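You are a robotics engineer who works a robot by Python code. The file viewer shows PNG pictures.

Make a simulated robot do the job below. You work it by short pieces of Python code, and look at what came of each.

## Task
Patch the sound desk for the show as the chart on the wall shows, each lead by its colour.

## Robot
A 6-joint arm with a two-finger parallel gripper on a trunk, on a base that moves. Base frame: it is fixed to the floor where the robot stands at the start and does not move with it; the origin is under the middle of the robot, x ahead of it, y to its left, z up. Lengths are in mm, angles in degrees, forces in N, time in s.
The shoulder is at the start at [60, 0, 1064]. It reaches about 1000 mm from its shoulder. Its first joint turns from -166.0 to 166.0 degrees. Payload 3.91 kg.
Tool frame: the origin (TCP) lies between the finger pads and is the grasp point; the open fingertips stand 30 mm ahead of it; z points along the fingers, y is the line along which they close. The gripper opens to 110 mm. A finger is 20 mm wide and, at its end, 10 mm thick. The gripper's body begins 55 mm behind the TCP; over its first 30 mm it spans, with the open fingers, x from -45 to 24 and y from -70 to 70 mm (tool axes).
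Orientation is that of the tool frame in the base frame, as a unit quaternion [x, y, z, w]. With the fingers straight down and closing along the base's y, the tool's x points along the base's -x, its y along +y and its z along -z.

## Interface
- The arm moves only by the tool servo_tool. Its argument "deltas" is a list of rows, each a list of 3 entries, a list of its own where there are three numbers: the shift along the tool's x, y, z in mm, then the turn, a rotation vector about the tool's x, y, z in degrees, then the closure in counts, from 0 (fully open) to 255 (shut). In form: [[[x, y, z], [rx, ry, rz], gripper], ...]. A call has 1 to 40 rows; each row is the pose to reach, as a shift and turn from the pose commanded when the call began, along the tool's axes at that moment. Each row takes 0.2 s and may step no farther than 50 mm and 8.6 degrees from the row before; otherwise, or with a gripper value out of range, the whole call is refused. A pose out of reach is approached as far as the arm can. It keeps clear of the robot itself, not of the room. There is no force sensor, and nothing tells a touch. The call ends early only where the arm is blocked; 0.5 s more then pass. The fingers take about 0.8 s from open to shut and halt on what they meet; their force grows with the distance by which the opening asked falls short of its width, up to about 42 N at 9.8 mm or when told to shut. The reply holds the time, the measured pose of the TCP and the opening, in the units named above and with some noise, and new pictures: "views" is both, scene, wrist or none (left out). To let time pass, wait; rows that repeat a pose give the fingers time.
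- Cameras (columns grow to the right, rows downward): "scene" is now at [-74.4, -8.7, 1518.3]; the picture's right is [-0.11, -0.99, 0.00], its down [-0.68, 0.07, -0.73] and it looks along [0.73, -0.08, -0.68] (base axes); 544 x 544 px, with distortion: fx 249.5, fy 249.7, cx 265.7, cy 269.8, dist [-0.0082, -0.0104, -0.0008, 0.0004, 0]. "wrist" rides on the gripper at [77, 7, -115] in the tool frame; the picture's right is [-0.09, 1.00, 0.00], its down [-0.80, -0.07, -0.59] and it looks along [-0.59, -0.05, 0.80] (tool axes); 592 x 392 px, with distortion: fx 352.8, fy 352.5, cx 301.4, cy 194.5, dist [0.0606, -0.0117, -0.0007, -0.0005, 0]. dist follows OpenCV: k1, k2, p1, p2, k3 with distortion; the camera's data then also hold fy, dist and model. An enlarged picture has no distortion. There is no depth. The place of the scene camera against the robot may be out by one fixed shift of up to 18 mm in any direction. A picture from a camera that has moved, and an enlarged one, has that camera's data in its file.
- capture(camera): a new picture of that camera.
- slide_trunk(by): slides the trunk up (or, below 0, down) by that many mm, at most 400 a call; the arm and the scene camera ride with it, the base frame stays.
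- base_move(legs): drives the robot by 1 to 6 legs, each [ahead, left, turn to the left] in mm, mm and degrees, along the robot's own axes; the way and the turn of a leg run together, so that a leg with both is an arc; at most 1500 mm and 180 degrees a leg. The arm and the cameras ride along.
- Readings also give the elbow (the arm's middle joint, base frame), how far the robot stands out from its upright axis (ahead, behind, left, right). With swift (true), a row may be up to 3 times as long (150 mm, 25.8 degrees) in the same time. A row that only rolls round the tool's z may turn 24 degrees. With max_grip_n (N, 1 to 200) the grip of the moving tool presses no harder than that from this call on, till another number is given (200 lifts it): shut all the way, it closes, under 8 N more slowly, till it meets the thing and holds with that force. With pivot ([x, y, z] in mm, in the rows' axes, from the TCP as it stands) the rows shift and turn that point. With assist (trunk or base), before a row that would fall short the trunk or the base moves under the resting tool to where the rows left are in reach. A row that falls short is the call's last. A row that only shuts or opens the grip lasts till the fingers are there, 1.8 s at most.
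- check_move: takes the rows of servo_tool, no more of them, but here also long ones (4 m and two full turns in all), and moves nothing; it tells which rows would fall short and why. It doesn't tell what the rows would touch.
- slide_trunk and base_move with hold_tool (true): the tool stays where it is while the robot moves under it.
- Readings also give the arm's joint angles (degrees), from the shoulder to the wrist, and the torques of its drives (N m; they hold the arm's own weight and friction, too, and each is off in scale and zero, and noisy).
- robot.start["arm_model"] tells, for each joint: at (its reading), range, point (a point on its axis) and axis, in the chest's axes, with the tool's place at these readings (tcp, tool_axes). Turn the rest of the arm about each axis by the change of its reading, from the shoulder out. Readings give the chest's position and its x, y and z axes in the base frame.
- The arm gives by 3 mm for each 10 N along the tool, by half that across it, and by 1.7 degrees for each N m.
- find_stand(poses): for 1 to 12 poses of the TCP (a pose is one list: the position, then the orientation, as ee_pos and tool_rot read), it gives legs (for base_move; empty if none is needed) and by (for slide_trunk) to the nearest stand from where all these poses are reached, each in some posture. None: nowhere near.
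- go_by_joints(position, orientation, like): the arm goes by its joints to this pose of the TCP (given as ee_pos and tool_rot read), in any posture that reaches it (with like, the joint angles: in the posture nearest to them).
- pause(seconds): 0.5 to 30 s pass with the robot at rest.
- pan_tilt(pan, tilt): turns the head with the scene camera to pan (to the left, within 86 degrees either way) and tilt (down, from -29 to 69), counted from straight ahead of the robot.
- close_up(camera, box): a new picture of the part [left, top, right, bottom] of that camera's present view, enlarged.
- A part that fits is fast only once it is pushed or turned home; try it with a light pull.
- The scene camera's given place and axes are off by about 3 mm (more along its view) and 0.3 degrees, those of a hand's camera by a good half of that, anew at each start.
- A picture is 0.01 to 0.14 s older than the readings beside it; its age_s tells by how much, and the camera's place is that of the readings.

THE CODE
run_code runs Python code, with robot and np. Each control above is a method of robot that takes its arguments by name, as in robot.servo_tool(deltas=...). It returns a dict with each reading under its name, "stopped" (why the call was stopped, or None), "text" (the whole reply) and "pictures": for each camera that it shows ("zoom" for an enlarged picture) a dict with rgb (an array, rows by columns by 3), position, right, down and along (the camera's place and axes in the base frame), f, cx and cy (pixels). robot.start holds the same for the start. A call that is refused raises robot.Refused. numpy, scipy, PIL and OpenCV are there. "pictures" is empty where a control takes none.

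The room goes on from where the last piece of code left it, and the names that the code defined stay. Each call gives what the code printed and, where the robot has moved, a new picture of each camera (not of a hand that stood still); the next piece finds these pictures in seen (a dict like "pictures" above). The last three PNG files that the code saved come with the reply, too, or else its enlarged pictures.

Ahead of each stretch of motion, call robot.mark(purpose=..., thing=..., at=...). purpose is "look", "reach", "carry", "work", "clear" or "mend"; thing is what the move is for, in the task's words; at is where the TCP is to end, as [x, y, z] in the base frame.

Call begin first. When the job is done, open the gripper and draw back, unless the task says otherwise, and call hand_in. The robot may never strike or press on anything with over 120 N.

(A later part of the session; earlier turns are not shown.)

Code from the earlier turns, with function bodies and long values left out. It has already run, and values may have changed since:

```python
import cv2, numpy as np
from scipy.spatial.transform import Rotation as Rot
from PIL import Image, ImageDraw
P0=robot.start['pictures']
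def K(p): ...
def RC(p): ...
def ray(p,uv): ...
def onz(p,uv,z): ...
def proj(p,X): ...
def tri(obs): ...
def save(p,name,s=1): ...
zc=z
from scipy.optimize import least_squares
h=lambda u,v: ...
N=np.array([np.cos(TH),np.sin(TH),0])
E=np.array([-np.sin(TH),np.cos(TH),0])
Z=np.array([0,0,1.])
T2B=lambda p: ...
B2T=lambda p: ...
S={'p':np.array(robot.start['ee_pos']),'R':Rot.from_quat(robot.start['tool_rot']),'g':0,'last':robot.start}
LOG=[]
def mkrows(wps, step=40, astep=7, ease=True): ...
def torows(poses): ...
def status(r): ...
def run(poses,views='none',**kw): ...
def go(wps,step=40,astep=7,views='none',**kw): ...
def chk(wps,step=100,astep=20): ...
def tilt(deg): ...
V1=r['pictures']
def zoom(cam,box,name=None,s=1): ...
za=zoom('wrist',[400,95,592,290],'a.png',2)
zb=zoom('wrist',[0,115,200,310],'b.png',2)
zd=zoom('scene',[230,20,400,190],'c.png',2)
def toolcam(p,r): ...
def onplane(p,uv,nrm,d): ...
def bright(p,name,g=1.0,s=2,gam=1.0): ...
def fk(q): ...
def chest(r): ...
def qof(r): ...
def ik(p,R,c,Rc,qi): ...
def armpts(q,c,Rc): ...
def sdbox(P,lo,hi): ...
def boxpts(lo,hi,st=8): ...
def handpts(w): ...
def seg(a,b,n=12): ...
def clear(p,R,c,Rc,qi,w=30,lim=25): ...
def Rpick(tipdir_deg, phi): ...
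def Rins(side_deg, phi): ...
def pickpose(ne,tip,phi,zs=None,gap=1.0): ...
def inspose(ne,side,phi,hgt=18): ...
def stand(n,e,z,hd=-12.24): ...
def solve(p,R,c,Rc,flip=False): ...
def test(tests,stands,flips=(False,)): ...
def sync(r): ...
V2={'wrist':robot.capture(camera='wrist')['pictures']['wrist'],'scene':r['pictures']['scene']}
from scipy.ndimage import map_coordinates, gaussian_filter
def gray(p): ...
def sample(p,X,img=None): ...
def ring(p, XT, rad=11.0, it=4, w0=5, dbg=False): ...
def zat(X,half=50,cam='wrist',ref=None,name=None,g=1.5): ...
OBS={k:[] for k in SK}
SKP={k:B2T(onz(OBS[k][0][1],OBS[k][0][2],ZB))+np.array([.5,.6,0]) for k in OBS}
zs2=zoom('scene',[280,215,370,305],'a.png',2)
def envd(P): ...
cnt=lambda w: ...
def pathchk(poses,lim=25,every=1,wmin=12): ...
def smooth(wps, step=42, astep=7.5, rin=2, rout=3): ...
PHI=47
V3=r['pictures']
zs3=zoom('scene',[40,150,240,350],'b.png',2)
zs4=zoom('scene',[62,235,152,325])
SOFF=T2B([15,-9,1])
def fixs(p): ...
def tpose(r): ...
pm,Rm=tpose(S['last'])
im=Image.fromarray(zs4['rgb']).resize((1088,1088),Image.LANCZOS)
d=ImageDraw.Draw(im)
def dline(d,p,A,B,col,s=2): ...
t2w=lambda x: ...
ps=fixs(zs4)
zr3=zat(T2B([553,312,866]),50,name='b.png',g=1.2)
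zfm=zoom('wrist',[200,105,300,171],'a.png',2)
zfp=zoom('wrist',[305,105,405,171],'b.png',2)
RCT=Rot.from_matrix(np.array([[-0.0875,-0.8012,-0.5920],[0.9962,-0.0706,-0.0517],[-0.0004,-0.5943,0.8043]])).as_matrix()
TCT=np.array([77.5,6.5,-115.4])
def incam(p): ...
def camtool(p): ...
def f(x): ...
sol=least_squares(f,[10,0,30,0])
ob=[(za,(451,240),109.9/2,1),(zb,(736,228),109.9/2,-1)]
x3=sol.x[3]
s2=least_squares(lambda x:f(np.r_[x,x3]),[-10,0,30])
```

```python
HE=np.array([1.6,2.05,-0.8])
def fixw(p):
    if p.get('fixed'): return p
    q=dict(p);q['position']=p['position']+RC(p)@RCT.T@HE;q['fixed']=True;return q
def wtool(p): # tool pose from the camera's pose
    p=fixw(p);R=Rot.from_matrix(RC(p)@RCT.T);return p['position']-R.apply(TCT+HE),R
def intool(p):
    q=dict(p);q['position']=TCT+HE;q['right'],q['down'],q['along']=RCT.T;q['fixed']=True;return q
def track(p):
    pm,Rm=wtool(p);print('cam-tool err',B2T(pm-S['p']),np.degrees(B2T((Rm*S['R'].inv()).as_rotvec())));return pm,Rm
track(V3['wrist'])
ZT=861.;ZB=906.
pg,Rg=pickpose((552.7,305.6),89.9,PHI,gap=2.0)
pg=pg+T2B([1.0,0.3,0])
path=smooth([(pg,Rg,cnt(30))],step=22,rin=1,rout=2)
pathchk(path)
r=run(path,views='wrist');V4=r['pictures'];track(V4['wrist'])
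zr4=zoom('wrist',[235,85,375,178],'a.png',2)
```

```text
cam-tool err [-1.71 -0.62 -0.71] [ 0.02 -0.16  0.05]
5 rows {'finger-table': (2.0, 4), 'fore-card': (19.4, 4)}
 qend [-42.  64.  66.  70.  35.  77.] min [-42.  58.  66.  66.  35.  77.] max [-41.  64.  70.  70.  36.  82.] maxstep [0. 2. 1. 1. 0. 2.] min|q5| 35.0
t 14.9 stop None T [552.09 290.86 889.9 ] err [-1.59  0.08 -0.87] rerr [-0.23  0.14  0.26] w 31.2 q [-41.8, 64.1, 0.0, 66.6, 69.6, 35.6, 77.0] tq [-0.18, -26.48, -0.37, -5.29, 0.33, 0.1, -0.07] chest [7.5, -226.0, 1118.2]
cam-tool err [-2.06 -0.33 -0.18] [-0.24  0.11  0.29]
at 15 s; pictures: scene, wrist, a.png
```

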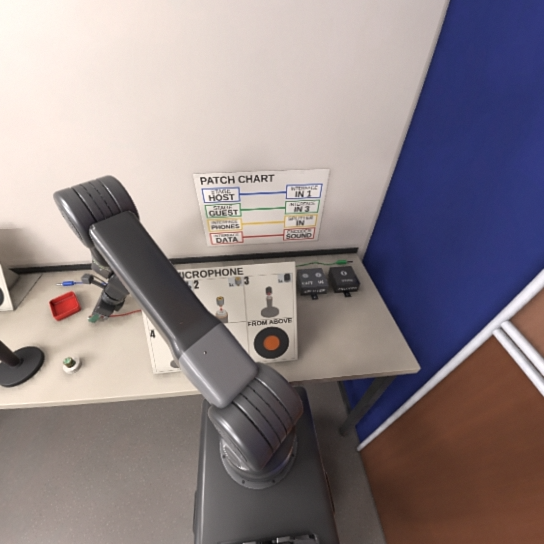

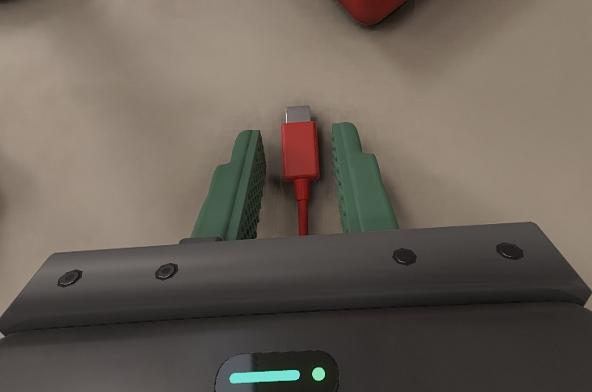

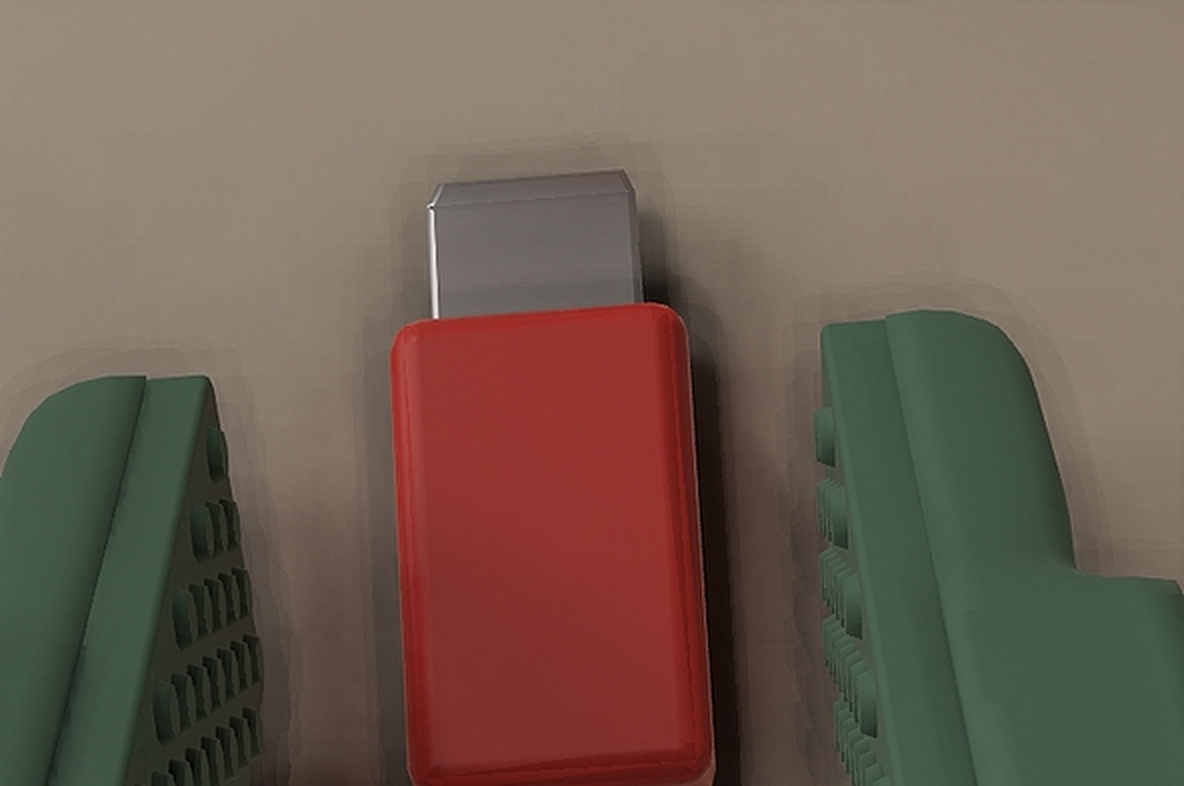

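```python
def chan(p,kind):
    a=p['rgb'].astype(float);R,G,B=a[...,0],a[...,1],a[...,2]
    return {'red':R-G,'blue':B-R,'green':G-R,'yellow':R-B,'gray':a.mean(2),'G':G,'B':B,'R':R,'metal':(B-R)/(a.mean(2)+20)*100}[kind]
def edge(p,A,B,nrm,kind,sgn=0,w=1.5,n=25,sig=0.6):
    # along segment A-B (base frame) search +-w along nrm for the strongest step; returns offsets
    img=gaussian_filter(chan(p,kind),sig);rr=np.arange(-w,w+1e-6,.02)
    X=seg(np.array(A),np.array(B),n)[:,None,:]+np.array(nrm)[None,None,:]*rr[None,:,None]
    I=sample(p,X,img);g=np.gradient(gaussian_filter(np.nan_to_num(I),(0,3)),axis=1);g=np.abs(g) if sgn==0 else g*sgn
    g[:,:8]=0;g[:,-8:]=0
    o=rr[g.argmax(1)];o[np.isnan(I).any(1)]=np.nan
    return o
for nm,p in[('V3',fixw(zr3)),('V4',fixw(zr4))]:
    for zz in(868,):
        L=edge(p,T2B([544.3,302,zz]),T2B([544.3,320,zz]),N,'G',-1);Rr=edge(p,T2B([561.3,302,zz]),T2B([561.3,320,zz]),N,'red',-1);L2=edge(p,T2B([544.3,302,zz]),T2B([544.3,320,zz]),N,'red',1)
        F=edge(p,T2B([548,324,zz]),T2B([557,324,zz]),E,'red',-1)
        T=edge(p,T2B([549,333,867]),T2B([556,333,867]),E,'gray',1)
        print(nm,np.nanmedian(L)+544.3,np.nanmedian(L2)+544.3,np.nanmedian(Rr)+561.3,'w',17+np.nanmedian(Rr)-np.nanmedian(L2),np.nanstd(Rr),'front',324+np.nanmedian(F),'tip',333+np.nanmedian(T),p['position'][2])
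        print(B2T(onz(p,h(*{'V3':(417,72),'V4':(428,206)}[nm]),867.5)),B2T(onz(p,h(*{'V3':(629,52),'V4':(635,191)}[nm]),867.5)))
zs5=zoom('scene',[55,265,145,355],'a.png',2)
# slot size
z=OBS['DATA'][1][1];p=fixw(z);c,rad,rms,n=ring(p,SKP['DATA']+[0,0,1]);print(c,rad)
for a,b,nr,sg in[((-4,2.5),(4,2.5),E,1),((-4,-2.5),(4,-2.5),-E,1),((6.3,-1.5),(6.3,1.5),N,1),((-6.3,-1.5),(-6.3,1.5),-N,1)]:
    o=edge(p,T2B(c+[*a,0]),T2B(c+[*b,0]),nr,'gray',sg);print(a,np.median(o).round(2),(o[-5:].mean()-o[:5].mean()).round(2))
```

```text
V3 544.1999999999999 544.16 561.0 w 16.840000000000003 0.024657656011875927 front 325.0 tip 333.6 1087.2214144809145
[546.81 332.04 867.5 ] [558.68 332.01 867.5 ]
V4 543.8399999999999 543.76 560.62 w 16.86 0.02285257097133714 front 324.56 tip 333.14 1027.8095910169473
[546.41 331.61 867.5 ] [558.26 331.5  867.5 ]
[ 632.8  -365.58  906.  ] 11.052286632102078
(-4, 2.5) 0.04 -0.14
(-4, -2.5) 0.66 0.12
(6.3, -1.5) 0.52 0.2
(-6.3, -1.5) 0.22 0.04
at 15 s; pictures: a.png
```

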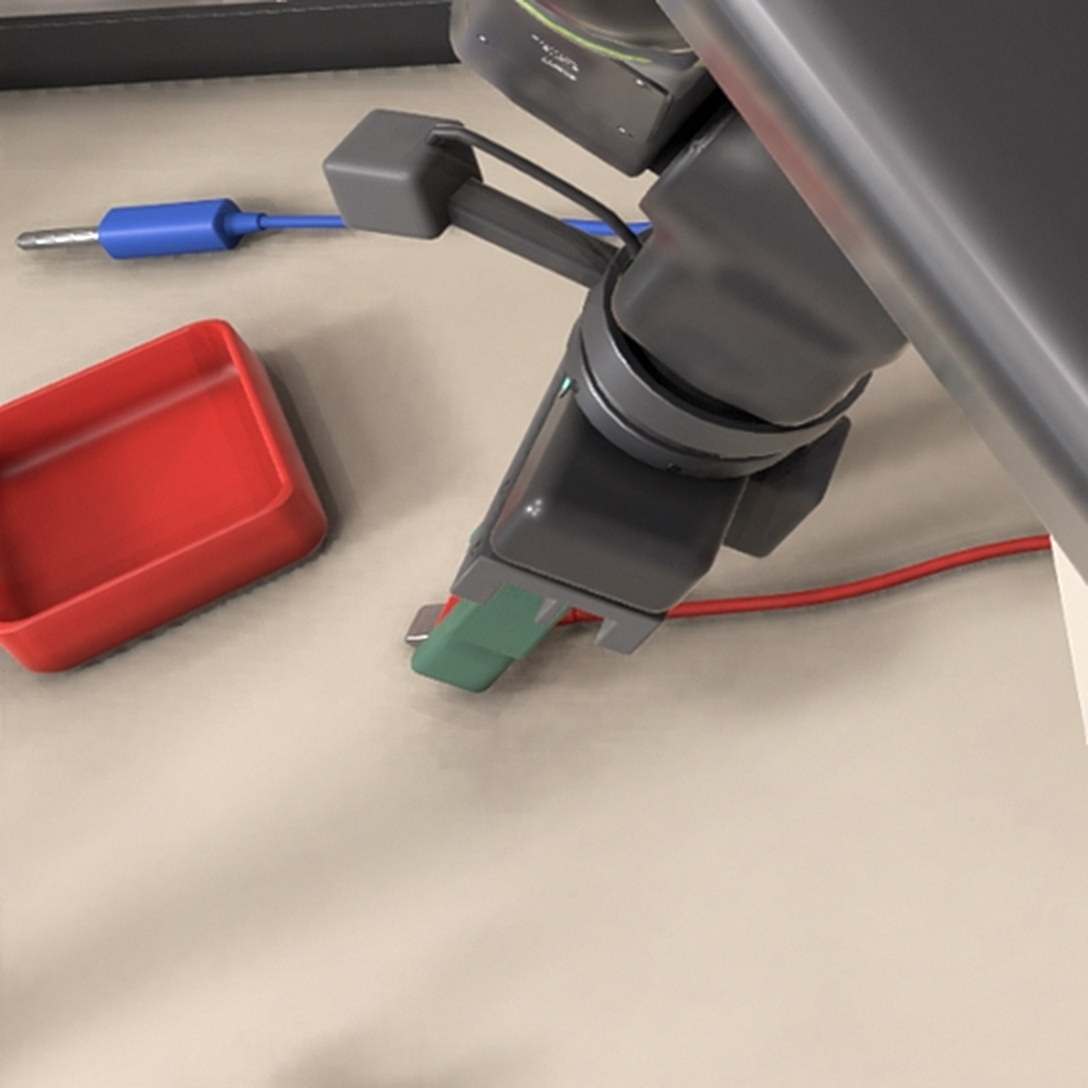

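```python
p1=S['p']+T2B([0.6,0,-1.5])
r=run([(p1,S['R'],cnt(25)),(p1,S['R'],255)],views='wrist');V5=r['pictures'];track(V5['wrist'])
zr5=zoom('wrist',[245,95,355,168],'a.png',2)
```

```text
t 15.6 stop None T [553.69 290.08 892.  ] err [-0.59 -0.7   2.73] rerr [-0.23  0.14  0.26] w 15.7 q [-41.7, 64.2, 0.0, 66.4, 69.5, 35.6, 77.1] tq [0.63, -24.26, 0.04, -4.78, 0.07, 0.08, -0.04] chest [7.2, -226.1, 1118.2]
cam-tool err [-2.1   0.15  0.94] [-0.23  0.14  0.3 ]
at 16 s; pictures: scene, wrist, a.png
```

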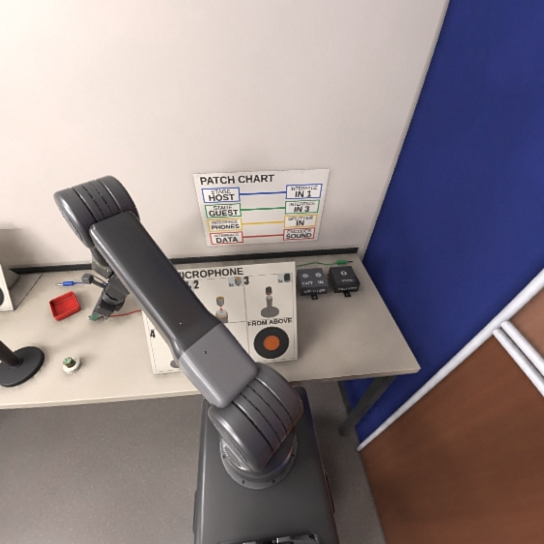

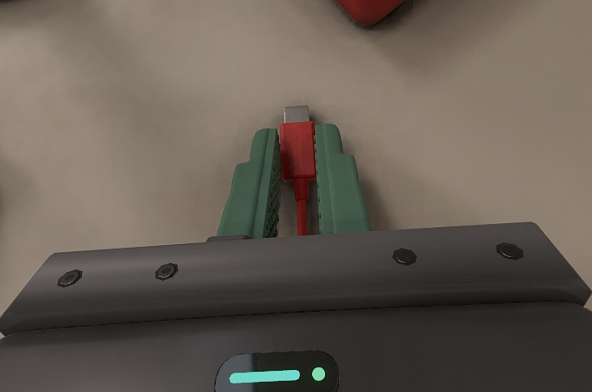

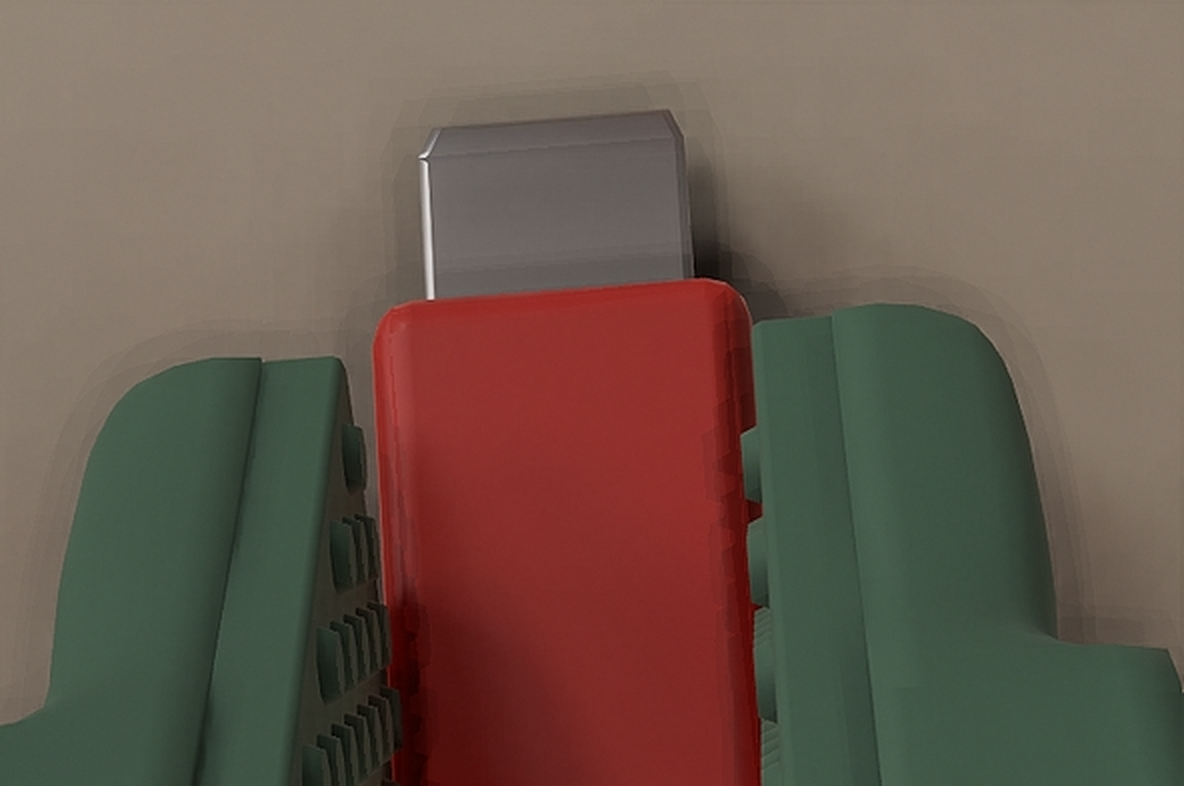

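```python
pmG,RmG=wtool(V5['wrist'])
wps=[(T2B([556,250,1030]),Rpick(89.9,35),255),(T2B([556,130,1205]),Rpick(89.9,12),255),(T2B([552,-60,1335]),Rpick(89.9,-12),255),(T2B([550,-230,1410]),Rpick(89.5,-28),255),(T2B([535,-420,1425]),Rpick(89,-38),255),(T2B([440,-485,1415]),Rpick(89,-43),255),(T2B([345,-490,1400]),Rpick(89,-43),255)]
path=smooth(wps,step=42,rin=2,rout=6)
Q=pathchk(path,35)
print(robot.check_move(deltas=torows(path[:40]))['text'])
```

```text
33 rows {'finger-table': (13.6, 0), 'fore-card': (27.6, 0)}
 qend [ 19.  -7.  94. -41.  80.  75.] min [-44.  -7.  60. -42.  35.  75.] max [ 19.  63.  94.  66. 109. 130.] maxstep [ 5.  5.  6.  9.  7. 10.] min|q5| 35.0
every row is in reach
at 16 s; pictures: scene, wrist
```

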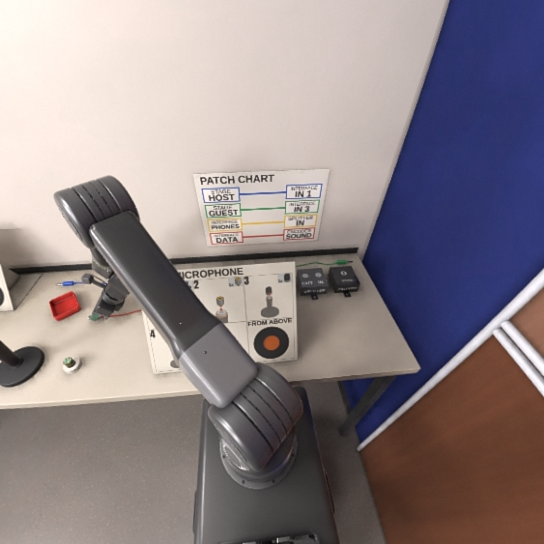

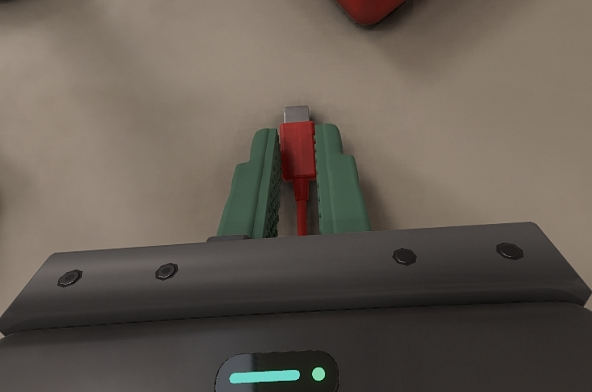

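```python
robot.mark(purpose='carry',thing='red lead, plug for ENCODER SOUND',at=wps[-1][0].tolist())
r=run(path,views='both');V6=r['pictures'];track(V6['wrist'])
zr6=zoom('wrist',[245,95,355,168],'a.png',2)
print(proj(fixs(V6['scene']),[S['p'],T2B([345,-545,900])]))
```

```text
t 23.4 stop None T [ 342.57 -490.93 1399.5 ] err [-2.43 -0.93 -0.5 ] rerr [ 0.24 -0.02 -0.03] w 15.7 q [18.9, -6.6, 0.0, 93.8, -41.1, 80.1, 74.8] tq [-0.05, -3.68, -0.25, -9.31, -1.34, -0.2, -0.07] chest [7.7, -227.4, 1118.8]
cam-tool err [-1.67 -2.63 -0.94] [ 0.18  0.1  -0.11]
[[400.31 179.48]
 [357.33 339.22]]
at 24 s; pictures: scene, wrist, a.png
```

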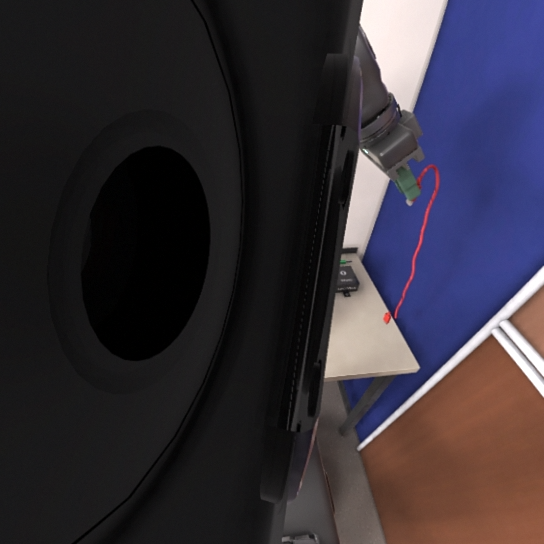

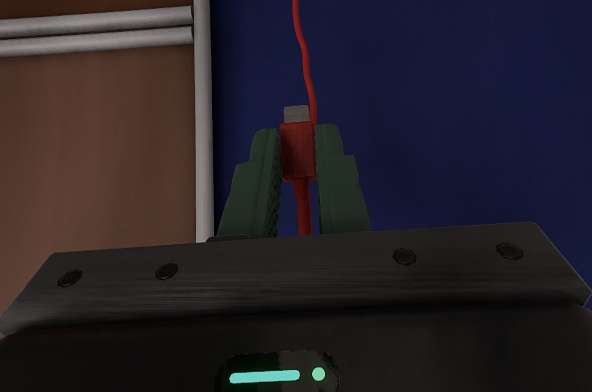

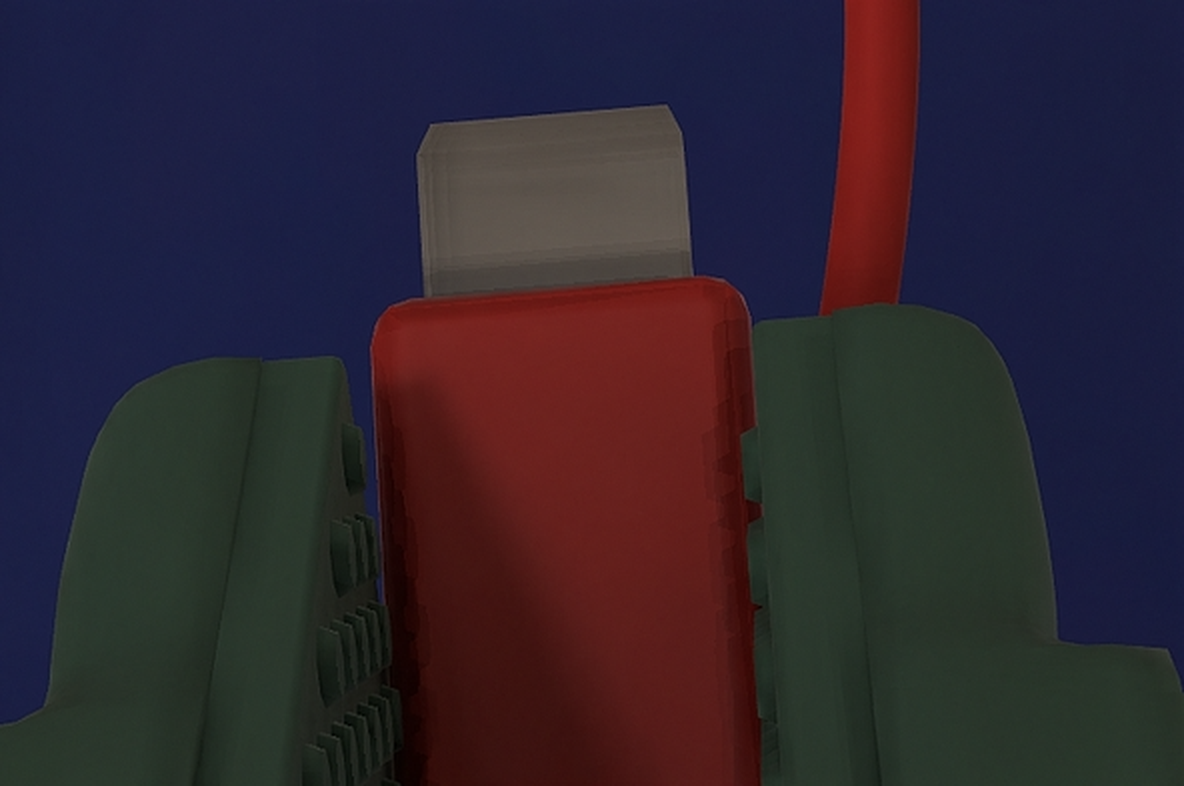

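```python
zs6=zoom('scene',[365,135,455,225],'a.png',2)
zs7=zoom('scene',[340,270,430,360],'b.png',2)
import time
time.sleep(0.5)
zs8=zoom('scene',[320,160,520,380],'c.png',2)
print(zs6['age_s'],zs6['position'])
```

```text
0.025 [ -68.2 -222.2 1573. ]
at 28 s; pictures: a.png, b.png, c.png
```

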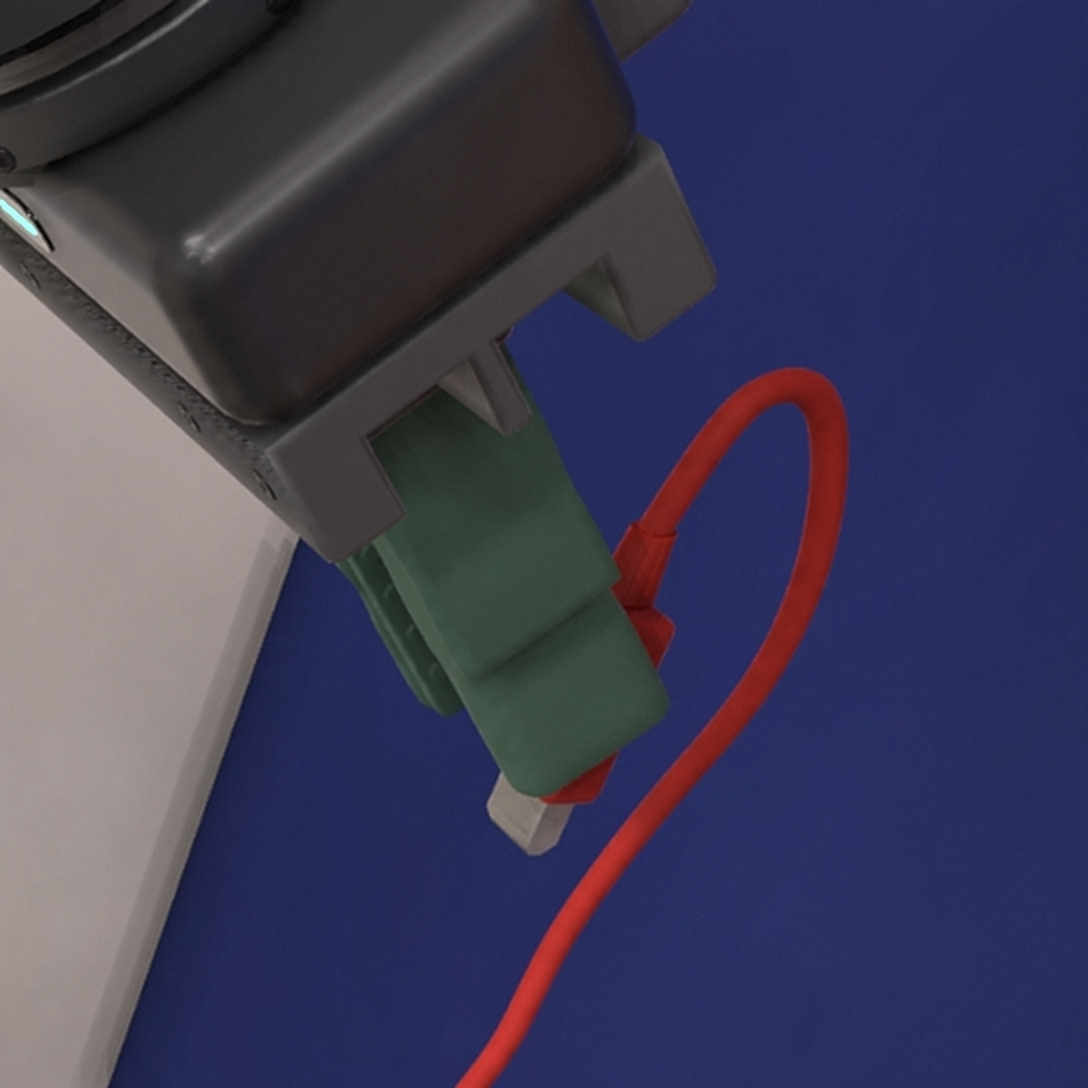

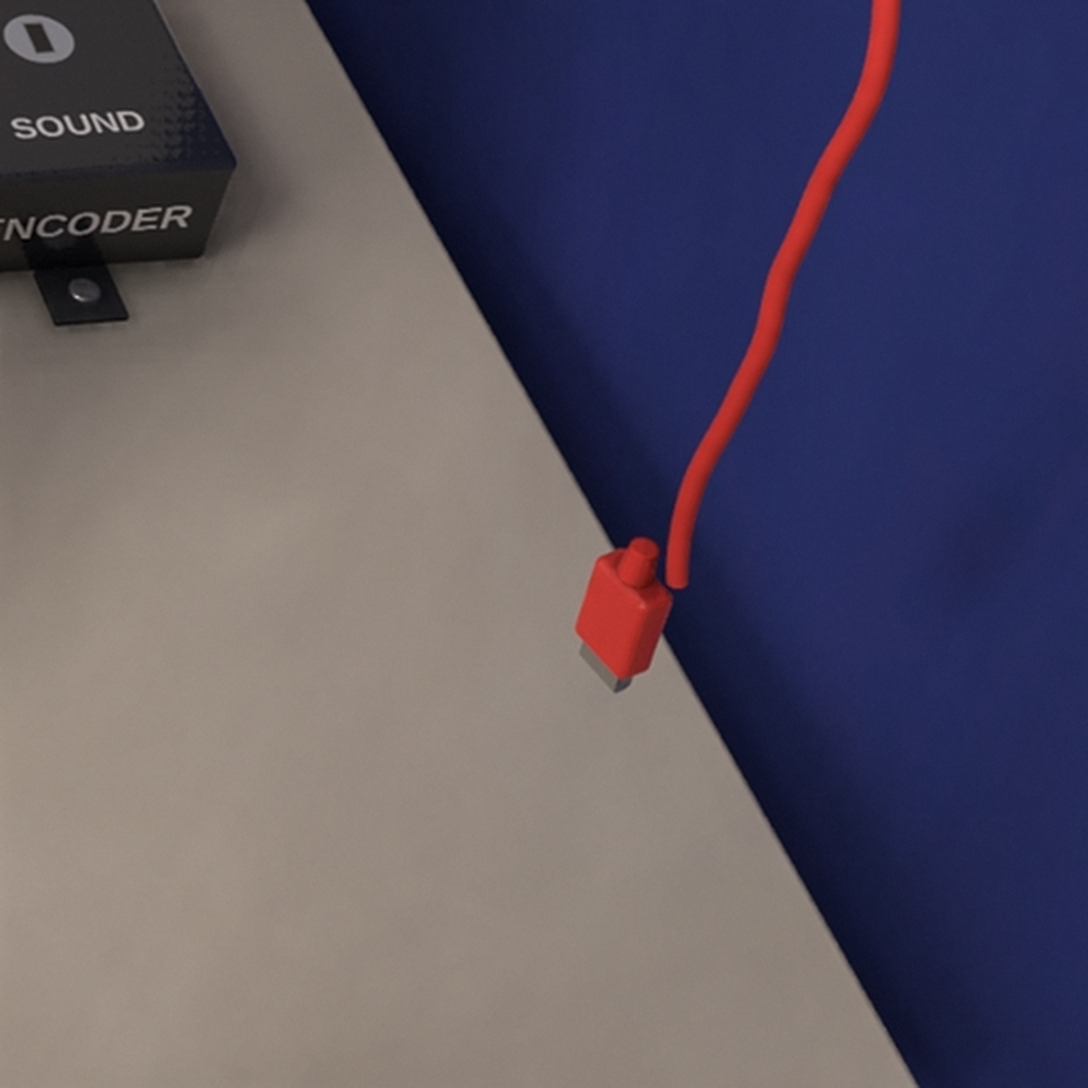

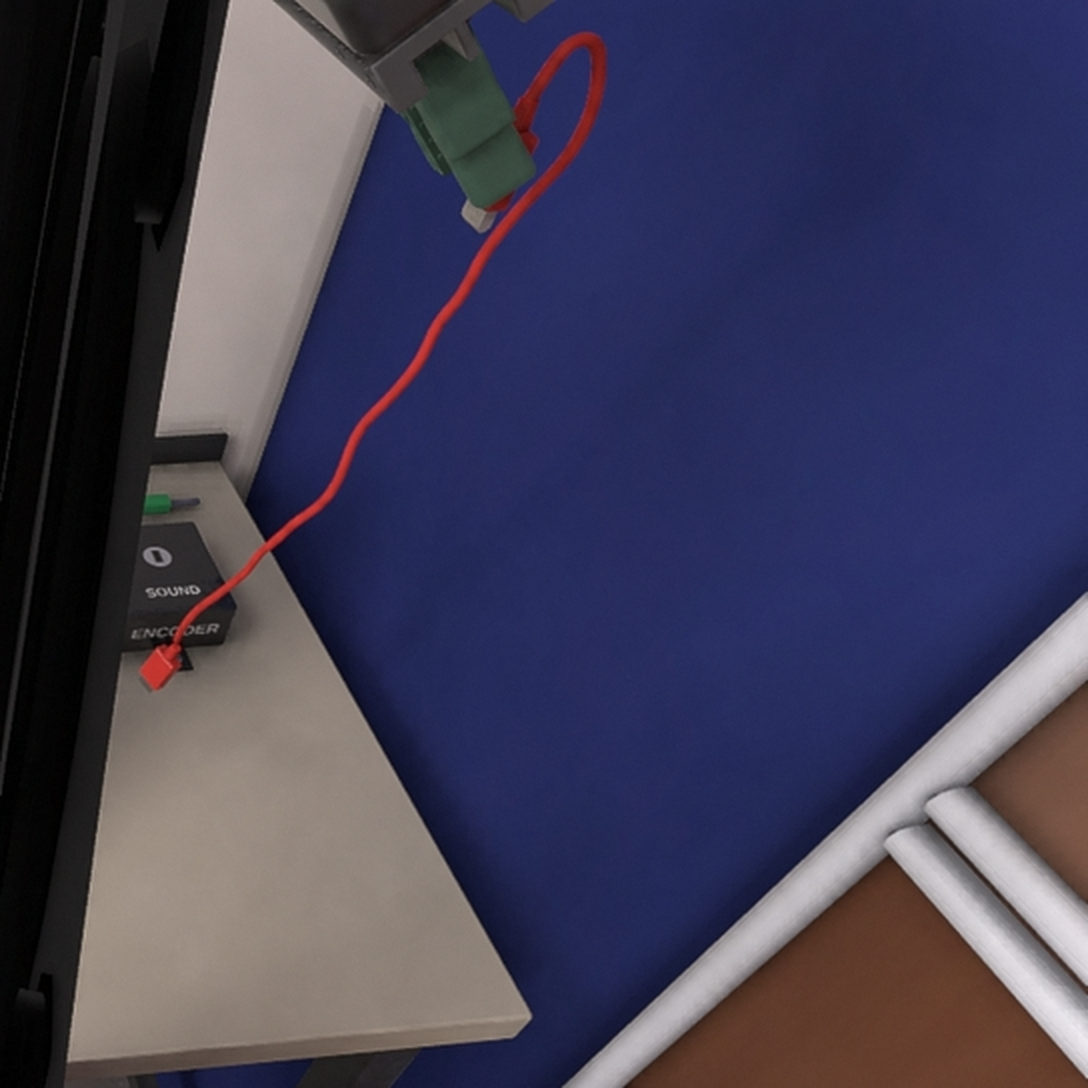

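```python
def crop(p,c,half,name,g=1.5,S_=1100,lines=(),pts=(),gam=1.0):
    a=(255*np.clip(p['rgb']/255.*g,0,1)**gam).astype(np.uint8);k=S_/(2*half)
    M=np.array([[k,0,S_/2-k*c[0]],[0,k,S_/2-k*c[1]]]);im=Image.fromarray(cv2.warpAffine(a,M,(S_,S_),flags=cv2.INTER_CUBIC));d=ImageDraw.Draw(im)
    f=lambda X:(M@np.r_[proj(p,X),1]).tolist()
    for A,B,col in lines:d.line(f(A)+f(B),fill=col,width=1)
    for X,col in pts:
        u,v=f(X);d.ellipse([u-3,v-3,u+3,v+3],outline=col)
    im.save(name);return lambda u,v:((u-M[0,2])/k,(v-M[1,2])/k)
pm6,Rm6=wtool(V6['wrist'])
def totool(p,pm,Rm):
    q=dict(p);q['position']=Rm.inv().apply(p['position']-pm)
    for k in('right','down','along'):q[k]=Rm.inv().apply(p[k])
    return q
ts=totool(fixs(zs6),pm6,Rm6);tw=intool(zr6)
print(ts['position'],ray(ts,h(520,830))[1])
# rail end in wrist picture
print(onplane(intool(V6['wrist']),(52,253),[1,0,0],24),onplane(intool(V6['wrist']),(538,222),[1,0,0],24))
yy=15.7/2+.92
lines=[([9.5,yy,30.1],[9.5,yy,0],(255,255,0)),([9.5,yy,30.1],[-9.5,yy,30.1],(255,255,0)),([24,-56,-55],[24,56,-55],(0,255,255)),([24,-56,-55],[-24,-56,-55],(0,255,255)),([10,-15,30],[-10,-15,30],(255,0,255)),([-10,-15,0],[-10,-15,30],(255,0,255)),([10,-15,0],[10,-15,30],(255,0,255))]
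pts=[]
for uv in[(417,155),(683,134),(431,125),(667,105)]:
    o,v=ray(tw,h(*uv));lines.append((o+v*160,o+v*175,(0,255,0)));pts+=[(o+v*t,(255,255,255)) for t in(160,165,170,175)]
f6=crop(ts,h(520,740),80,'a.png',2.0,lines=lines,pts=pts)
f7=crop(ts,h(480,600),170,'b.png',2.0,lines=lines)
```

```text
[  75.56 -383.35 -304.86] [-0.13  0.73  0.68]
[ 24.   -53.76 -57.19] [ 24.    54.75 -57.39]
at 28 s; pictures: a.png, b.png
```

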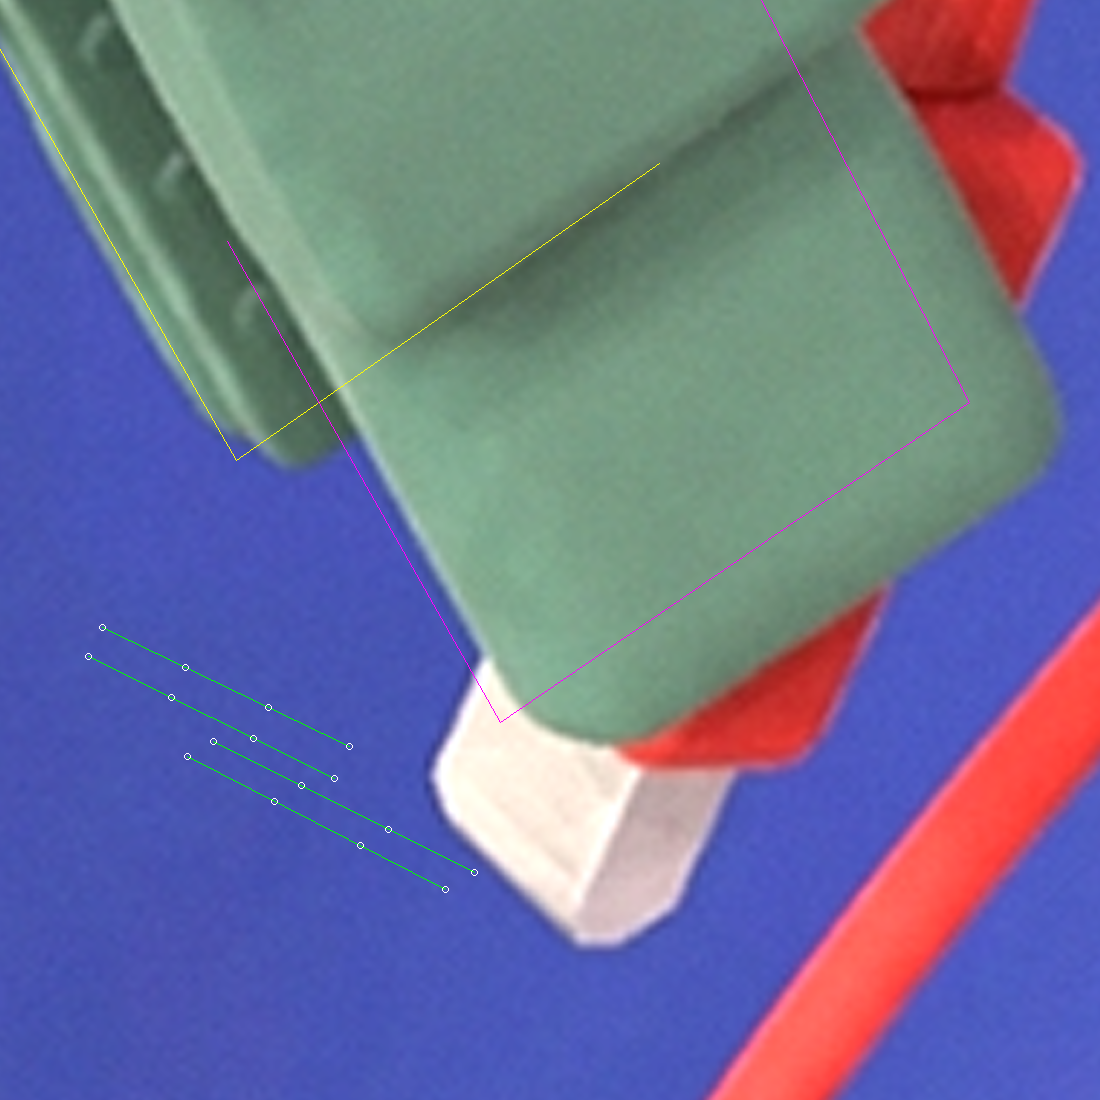

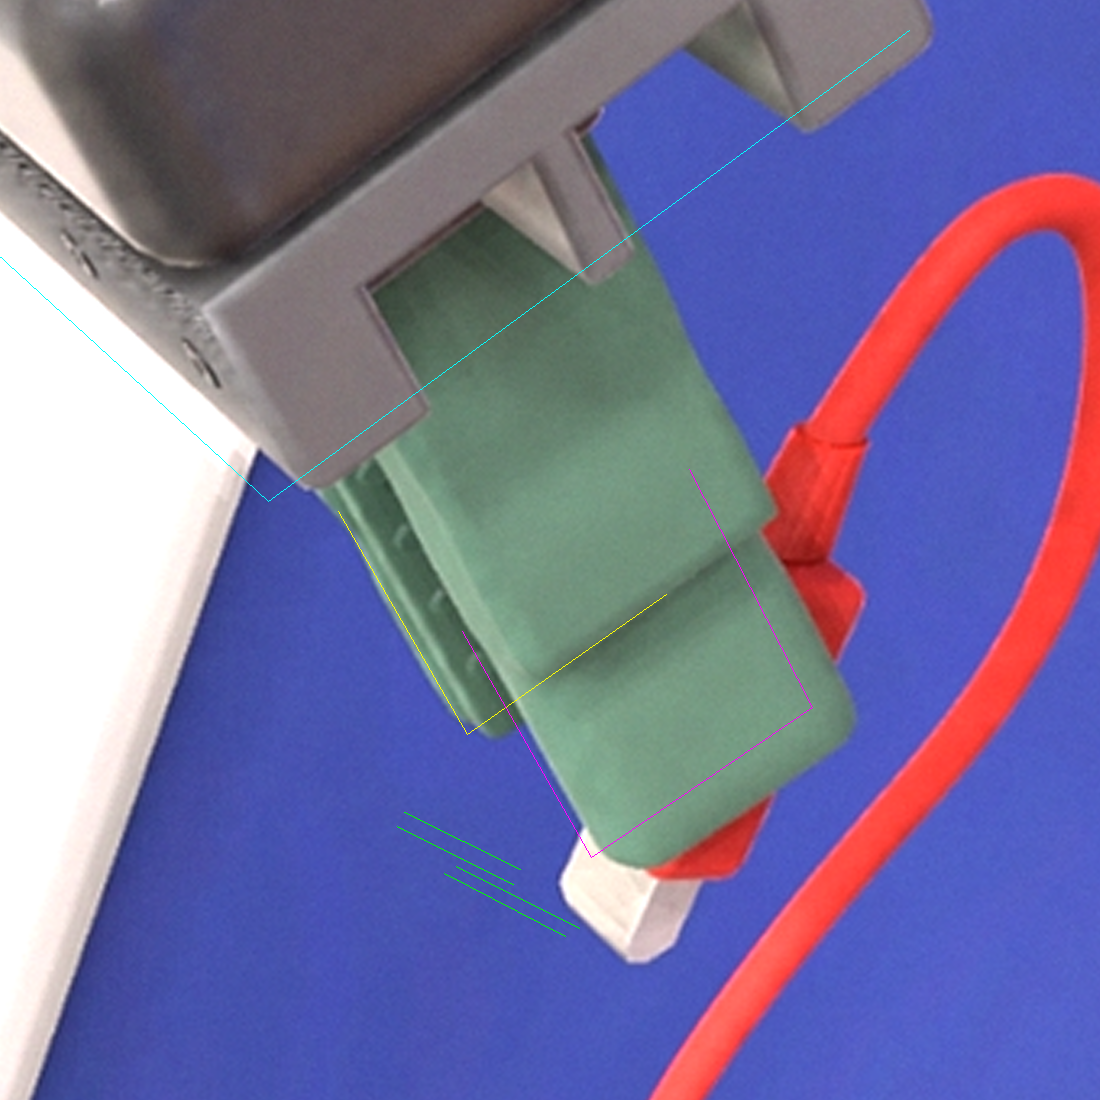

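```python
for ref in[(283,478),(280,484),(287,474)]:
    o,v=ray(ts,f6(*ref));X=np.array([9.5,yy,30.1]);d=(X-o)-v*((X-o)@v);t2=dict(ts);t2['position']=ts['position']+d
    C=[]
    for a,b in[((417,155),(578,908)),((683,134),(433,772)),((431,125),(578,942)),((667,105),(450,818))]:
        X,e=tri([(tw,h(*a)),(t2,f6(*b))]);C.append(X);print(X,e,'world at grasp',B2T(pmG+RmG.apply(X)))
    print('w',np.linalg.norm(C[0]-C[1]))
    A=onplane(t2,f6(678,903),[0,1,0],C[0][1]);print('back shoulder',A,B2T(pmG+RmG.apply(A)))
    for uv in[(810,750),(1085,165),(640,770),(735,772)]:
        A=onplane(t2,f6(*uv),[0,1,0],-7.5 if uv[0]>800 else C[0][1]);print(uv,B2T(pmG+RmG.apply(A)))
print('corner',B2T(pmG+RmG.apply([-10,0,30])))
```

```text
[10.65 -6.03 47.38] [0.21, 0.21] world at grasp [545.94 332.72 865.54]
[10.75  6.08 47.01] [0.2, 0.2] world at grasp [558.06 332.57 865.83]
[11.14 -5.43 49.61] [0.17, 0.17] world at grasp [546.53 334.69 864.37]
[11.21  5.44 49.29] [0.24, 0.24] world at grasp [557.4  334.54 864.61]
w 12.120022108589675
back shoulder [ 7.12 -6.03 50.34] [545.93 332.47 860.94]
(810, 750) [544.48 324.54 859.17]
(1085, 165) [544.57 298.43 858.64]
(640, 770) [545.96 325.99 865.41]
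(735, 772) [545.95 326.26 861.  ]
[10.55 -6.   47.28] [0.34, 0.34] world at grasp [545.97 332.58 865.53]
[10.65  6.11 46.92] [0.33, 0.33] world at grasp [558.08 332.43 865.82]
[11.04 -5.4  49.51] [0.3, 0.3] world at grasp [546.56 334.55 864.36]
[11.11  5.46 49.2 ] [0.37, 0.37] world at grasp [557.42 334.4  864.6 ]
w 12.117342022249753
back shoulder [ 6.91 -6.   50.17] [545.96 332.2  860.9 ]
(810, 750) [544.48 324.26 859.15]
(1085, 165) [544.57 298.15 858.62]
(640, 770) [545.99 325.73 865.36]
(735, 772) [545.98 326.   860.96]
[10.76 -6.04 47.36] [0.1, 0.1] world at grasp [545.93 332.79 865.63]
[10.87  6.07 47.  ] [0.09, 0.09] world at grasp [558.04 332.64 865.93]
[11.26 -5.44 49.6 ] [0.06, 0.06] world at grasp [546.52 334.76 864.46]
[11.33  5.42 49.28] [0.13, 0.13] world at grasp [557.38 334.61 864.7 ]
w 12.11604131955204
back shoulder [ 7.33 -6.04 50.38] [545.92 332.64 861.06]
(810, 750) [544.48 324.73 859.28]
(1085, 165) [544.57 298.61 858.75]
(640, 770) [545.95 326.17 865.53]
(735, 772) [545.94 326.44 861.12]
corner [552.05 305.94 862.38]
at 28 s; pictures: none, as the robot has not moved
```

```python
ZT=858.7;ZB=904.
def overlay_arm(p,r,name,rad=48):
    c,Rc=chest(r);A=armpts(qof(r),c,Rc);p=fixs(p);im=Image.fromarray(p['rgb']).resize((1088,1088),Image.LANCZOS);d=ImageDraw.Draw(im)
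    fe=A['wr']+A['a5']*65;u=(fe-A['f0']);L=np.linalg.norm(u);u/=L
    for t in np.arange(0,L+1,50):
        X=fe-u*t;a=np.cross(u,[0,0,1]);a/=np.linalg.norm(a);b=np.cross(u,a);an=np.linspace(0,2*np.pi,40)
        uv=(proj(p,X+rad*(np.outer(np.cos(an),a)+np.outer(np.sin(an),b)))+.5)*2
        d.line([tuple(x) for x in uv],fill=(255,255,0))
    dline(d,p,fe,A['wr'],(0,255,255));dline(d,p,A['wr'],A['tcp'],(0,255,255));im.save(name)
overlay_arm(zs3,LOG[2],'a.png');overlay_arm(zd,LOG[0],'b.png')
```

```text
at 28 s; pictures: a.png, b.png
```

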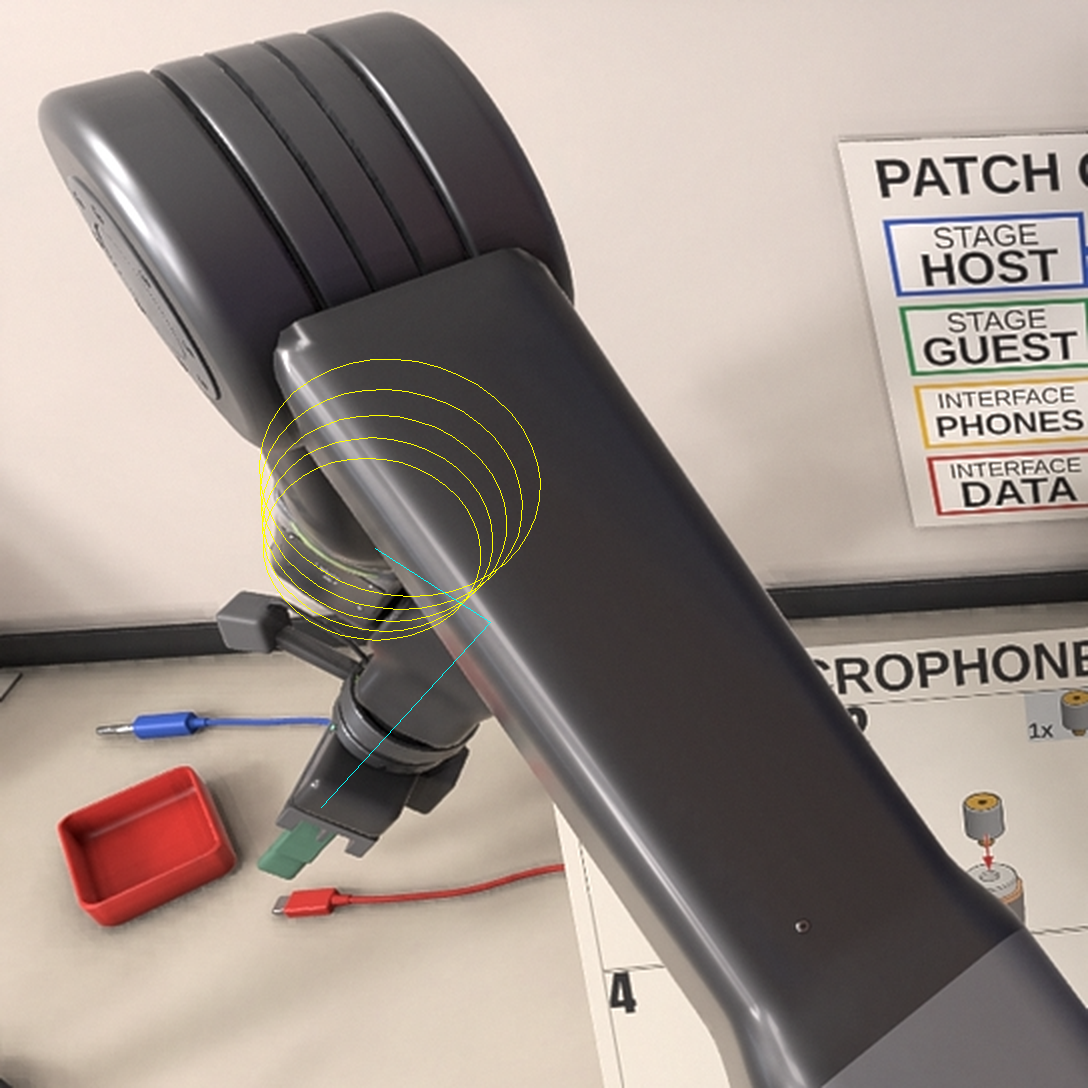

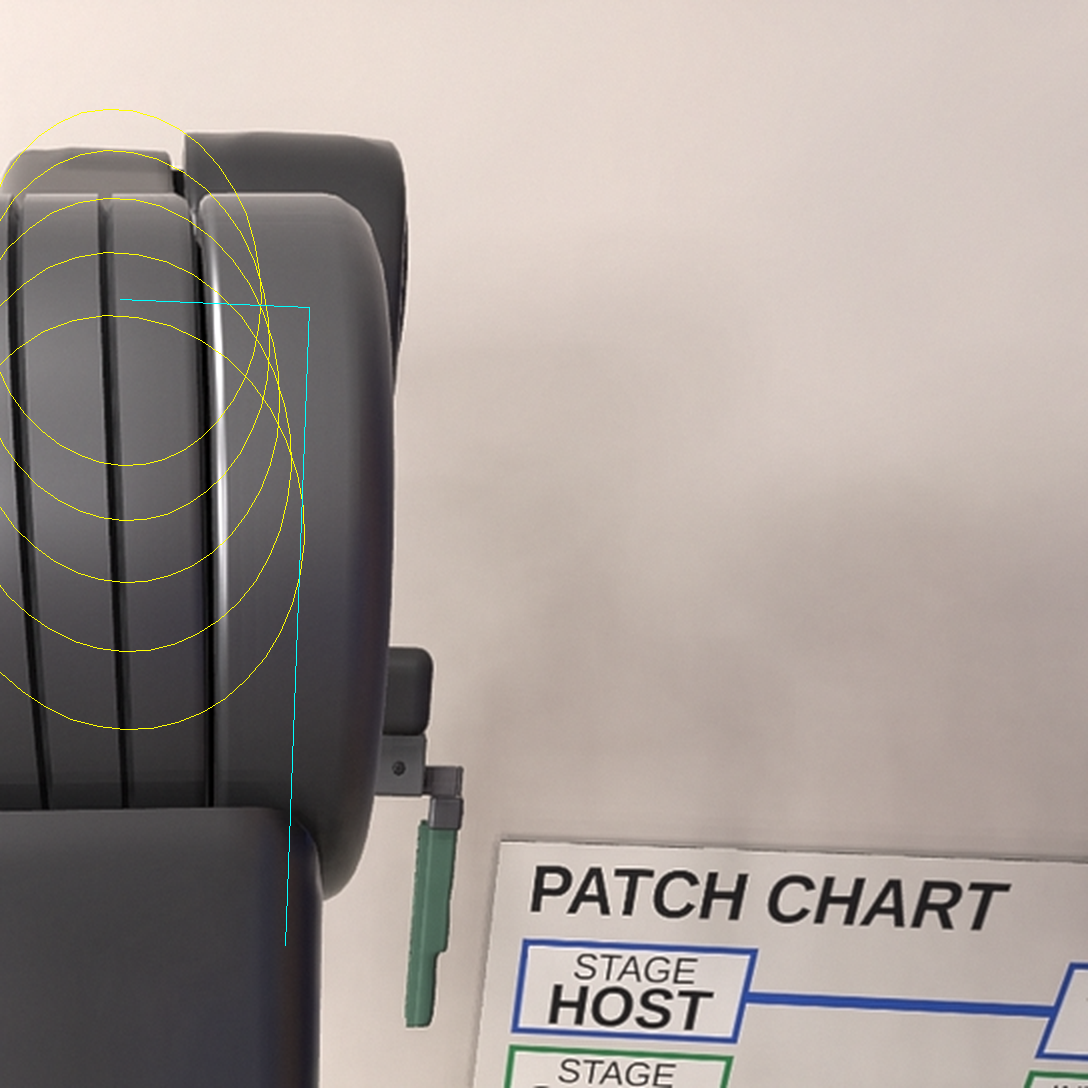

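```python
X,e=tri([(fixs(zc),h(1014,283)),(fixs(zs2),h(172,562))]);print('TR',B2T(X),e)
X,e=tri([(fixs(zc),h(97,227)),(fixs(V2['scene']),(135,273.5))]);print('TL',B2T(X),e)
for k in SKP:
    o=OBS[k][0];SKP[k]=B2T(onz(fixw(o[1]),o[2],ZB))
print(SKP)
def plugpose(tipT,side,H):
    # tool pose that puts the held plug's tip at tipT, pointing down, the hand toward azimuth side
    a=np.radians(side);d=T2B([np.cos(a),np.sin(a),0]);ax_=H['ax']/np.linalg.norm(H['ax'])
    y=np.array([0,1.,0]);y=y-ax_*(y@ax_);y/=np.linalg.norm(y);u=np.cross(y,ax_)
    R=Rot.from_matrix(np.array([-Z,d,np.cross(-Z,d)]).T@np.array([ax_,u,np.cross(ax_,u)]))
    return T2B(tipT)-R.apply(H['tip']),R
H={'tip':np.array([10.42,0.02,50.2]),'ax':RmG.inv().apply(T2B([0,1,0]))*[1,0,1]};print(H)
ph,Rh=plugpose(SKP['SOUND']+[0,0,22],89,H);pe,_=plugpose(SKP['SOUND']+[0,0,-11],89,H);print(B2T(ph),np.degrees((Rh*Rins(89,47).inv()).magnitude()))
wps=[(T2B([372,-490,1290]),Rh,255),(T2B([470,-510,1225]),Rh,255),(T2B([570,-550,1115]),Rh,255),(ph,Rh,255)]
path=smooth(wps,step=36,rin=2,rout=3);Q=pathchk(path,35);print(clear(pe,Rh,*chest(S['last']),Q[-1],w=16,lim=35))
```

```text
TR [ 470.15 -355.44 1125.52] [1.13, 1.13]
TL [ 471.62   66.57 1123.5 ] [1.65, 1.65]
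{'HOST': array([638.89,  53.05, 904.  ]), 'GUEST': array([637.9 ,  -2.15, 904.  ]), 'IN1': array([ 636.01, -114.87,  904.  ]), 'IN2': array([ 635.13, -165.05,  904.  ]), 'IN3': array([ 634.26, -215.19,  904.  ]), 'MAIN': array([ 633.4 , -265.33,  904.  ]), 'PHONES': array([ 632.51, -315.46,  904.  ]), 'DATA': array([ 631.67, -365.5 ,  904.  ]), 'OUT': array([ 630.26, -445.83,  904.  ]), 'SPL': array([ 629.42, -495.98,  904.  ]), 'SOUND': array([ 627.66, -596.28,  904.  ])}
{'tip': array([10.42,  0.02, 50.2 ]), 'ax': array([0.68, 0.  , 0.73])}
[ 628.11 -569.5   969.71] 0.22642021724989173
18 rows {'fore-card': (23.8, 17)}
 qend [ 19.  56.  87. -68.  45. 125.] min [ 16.  -7.  87. -68.  45.  77.] max [ 19.  56. 109. -42.  79. 125.] maxstep [1. 5. 5. 2. 4. 5.] min|q5| 45.0
(array([ 19.8 ,  59.61,  86.76, -71.36,  43.26, 130.09]), {'finger-enc': 4.0, 'fore-card': 9.8})
at 28 s; pictures: none, as the robot has not moved
```

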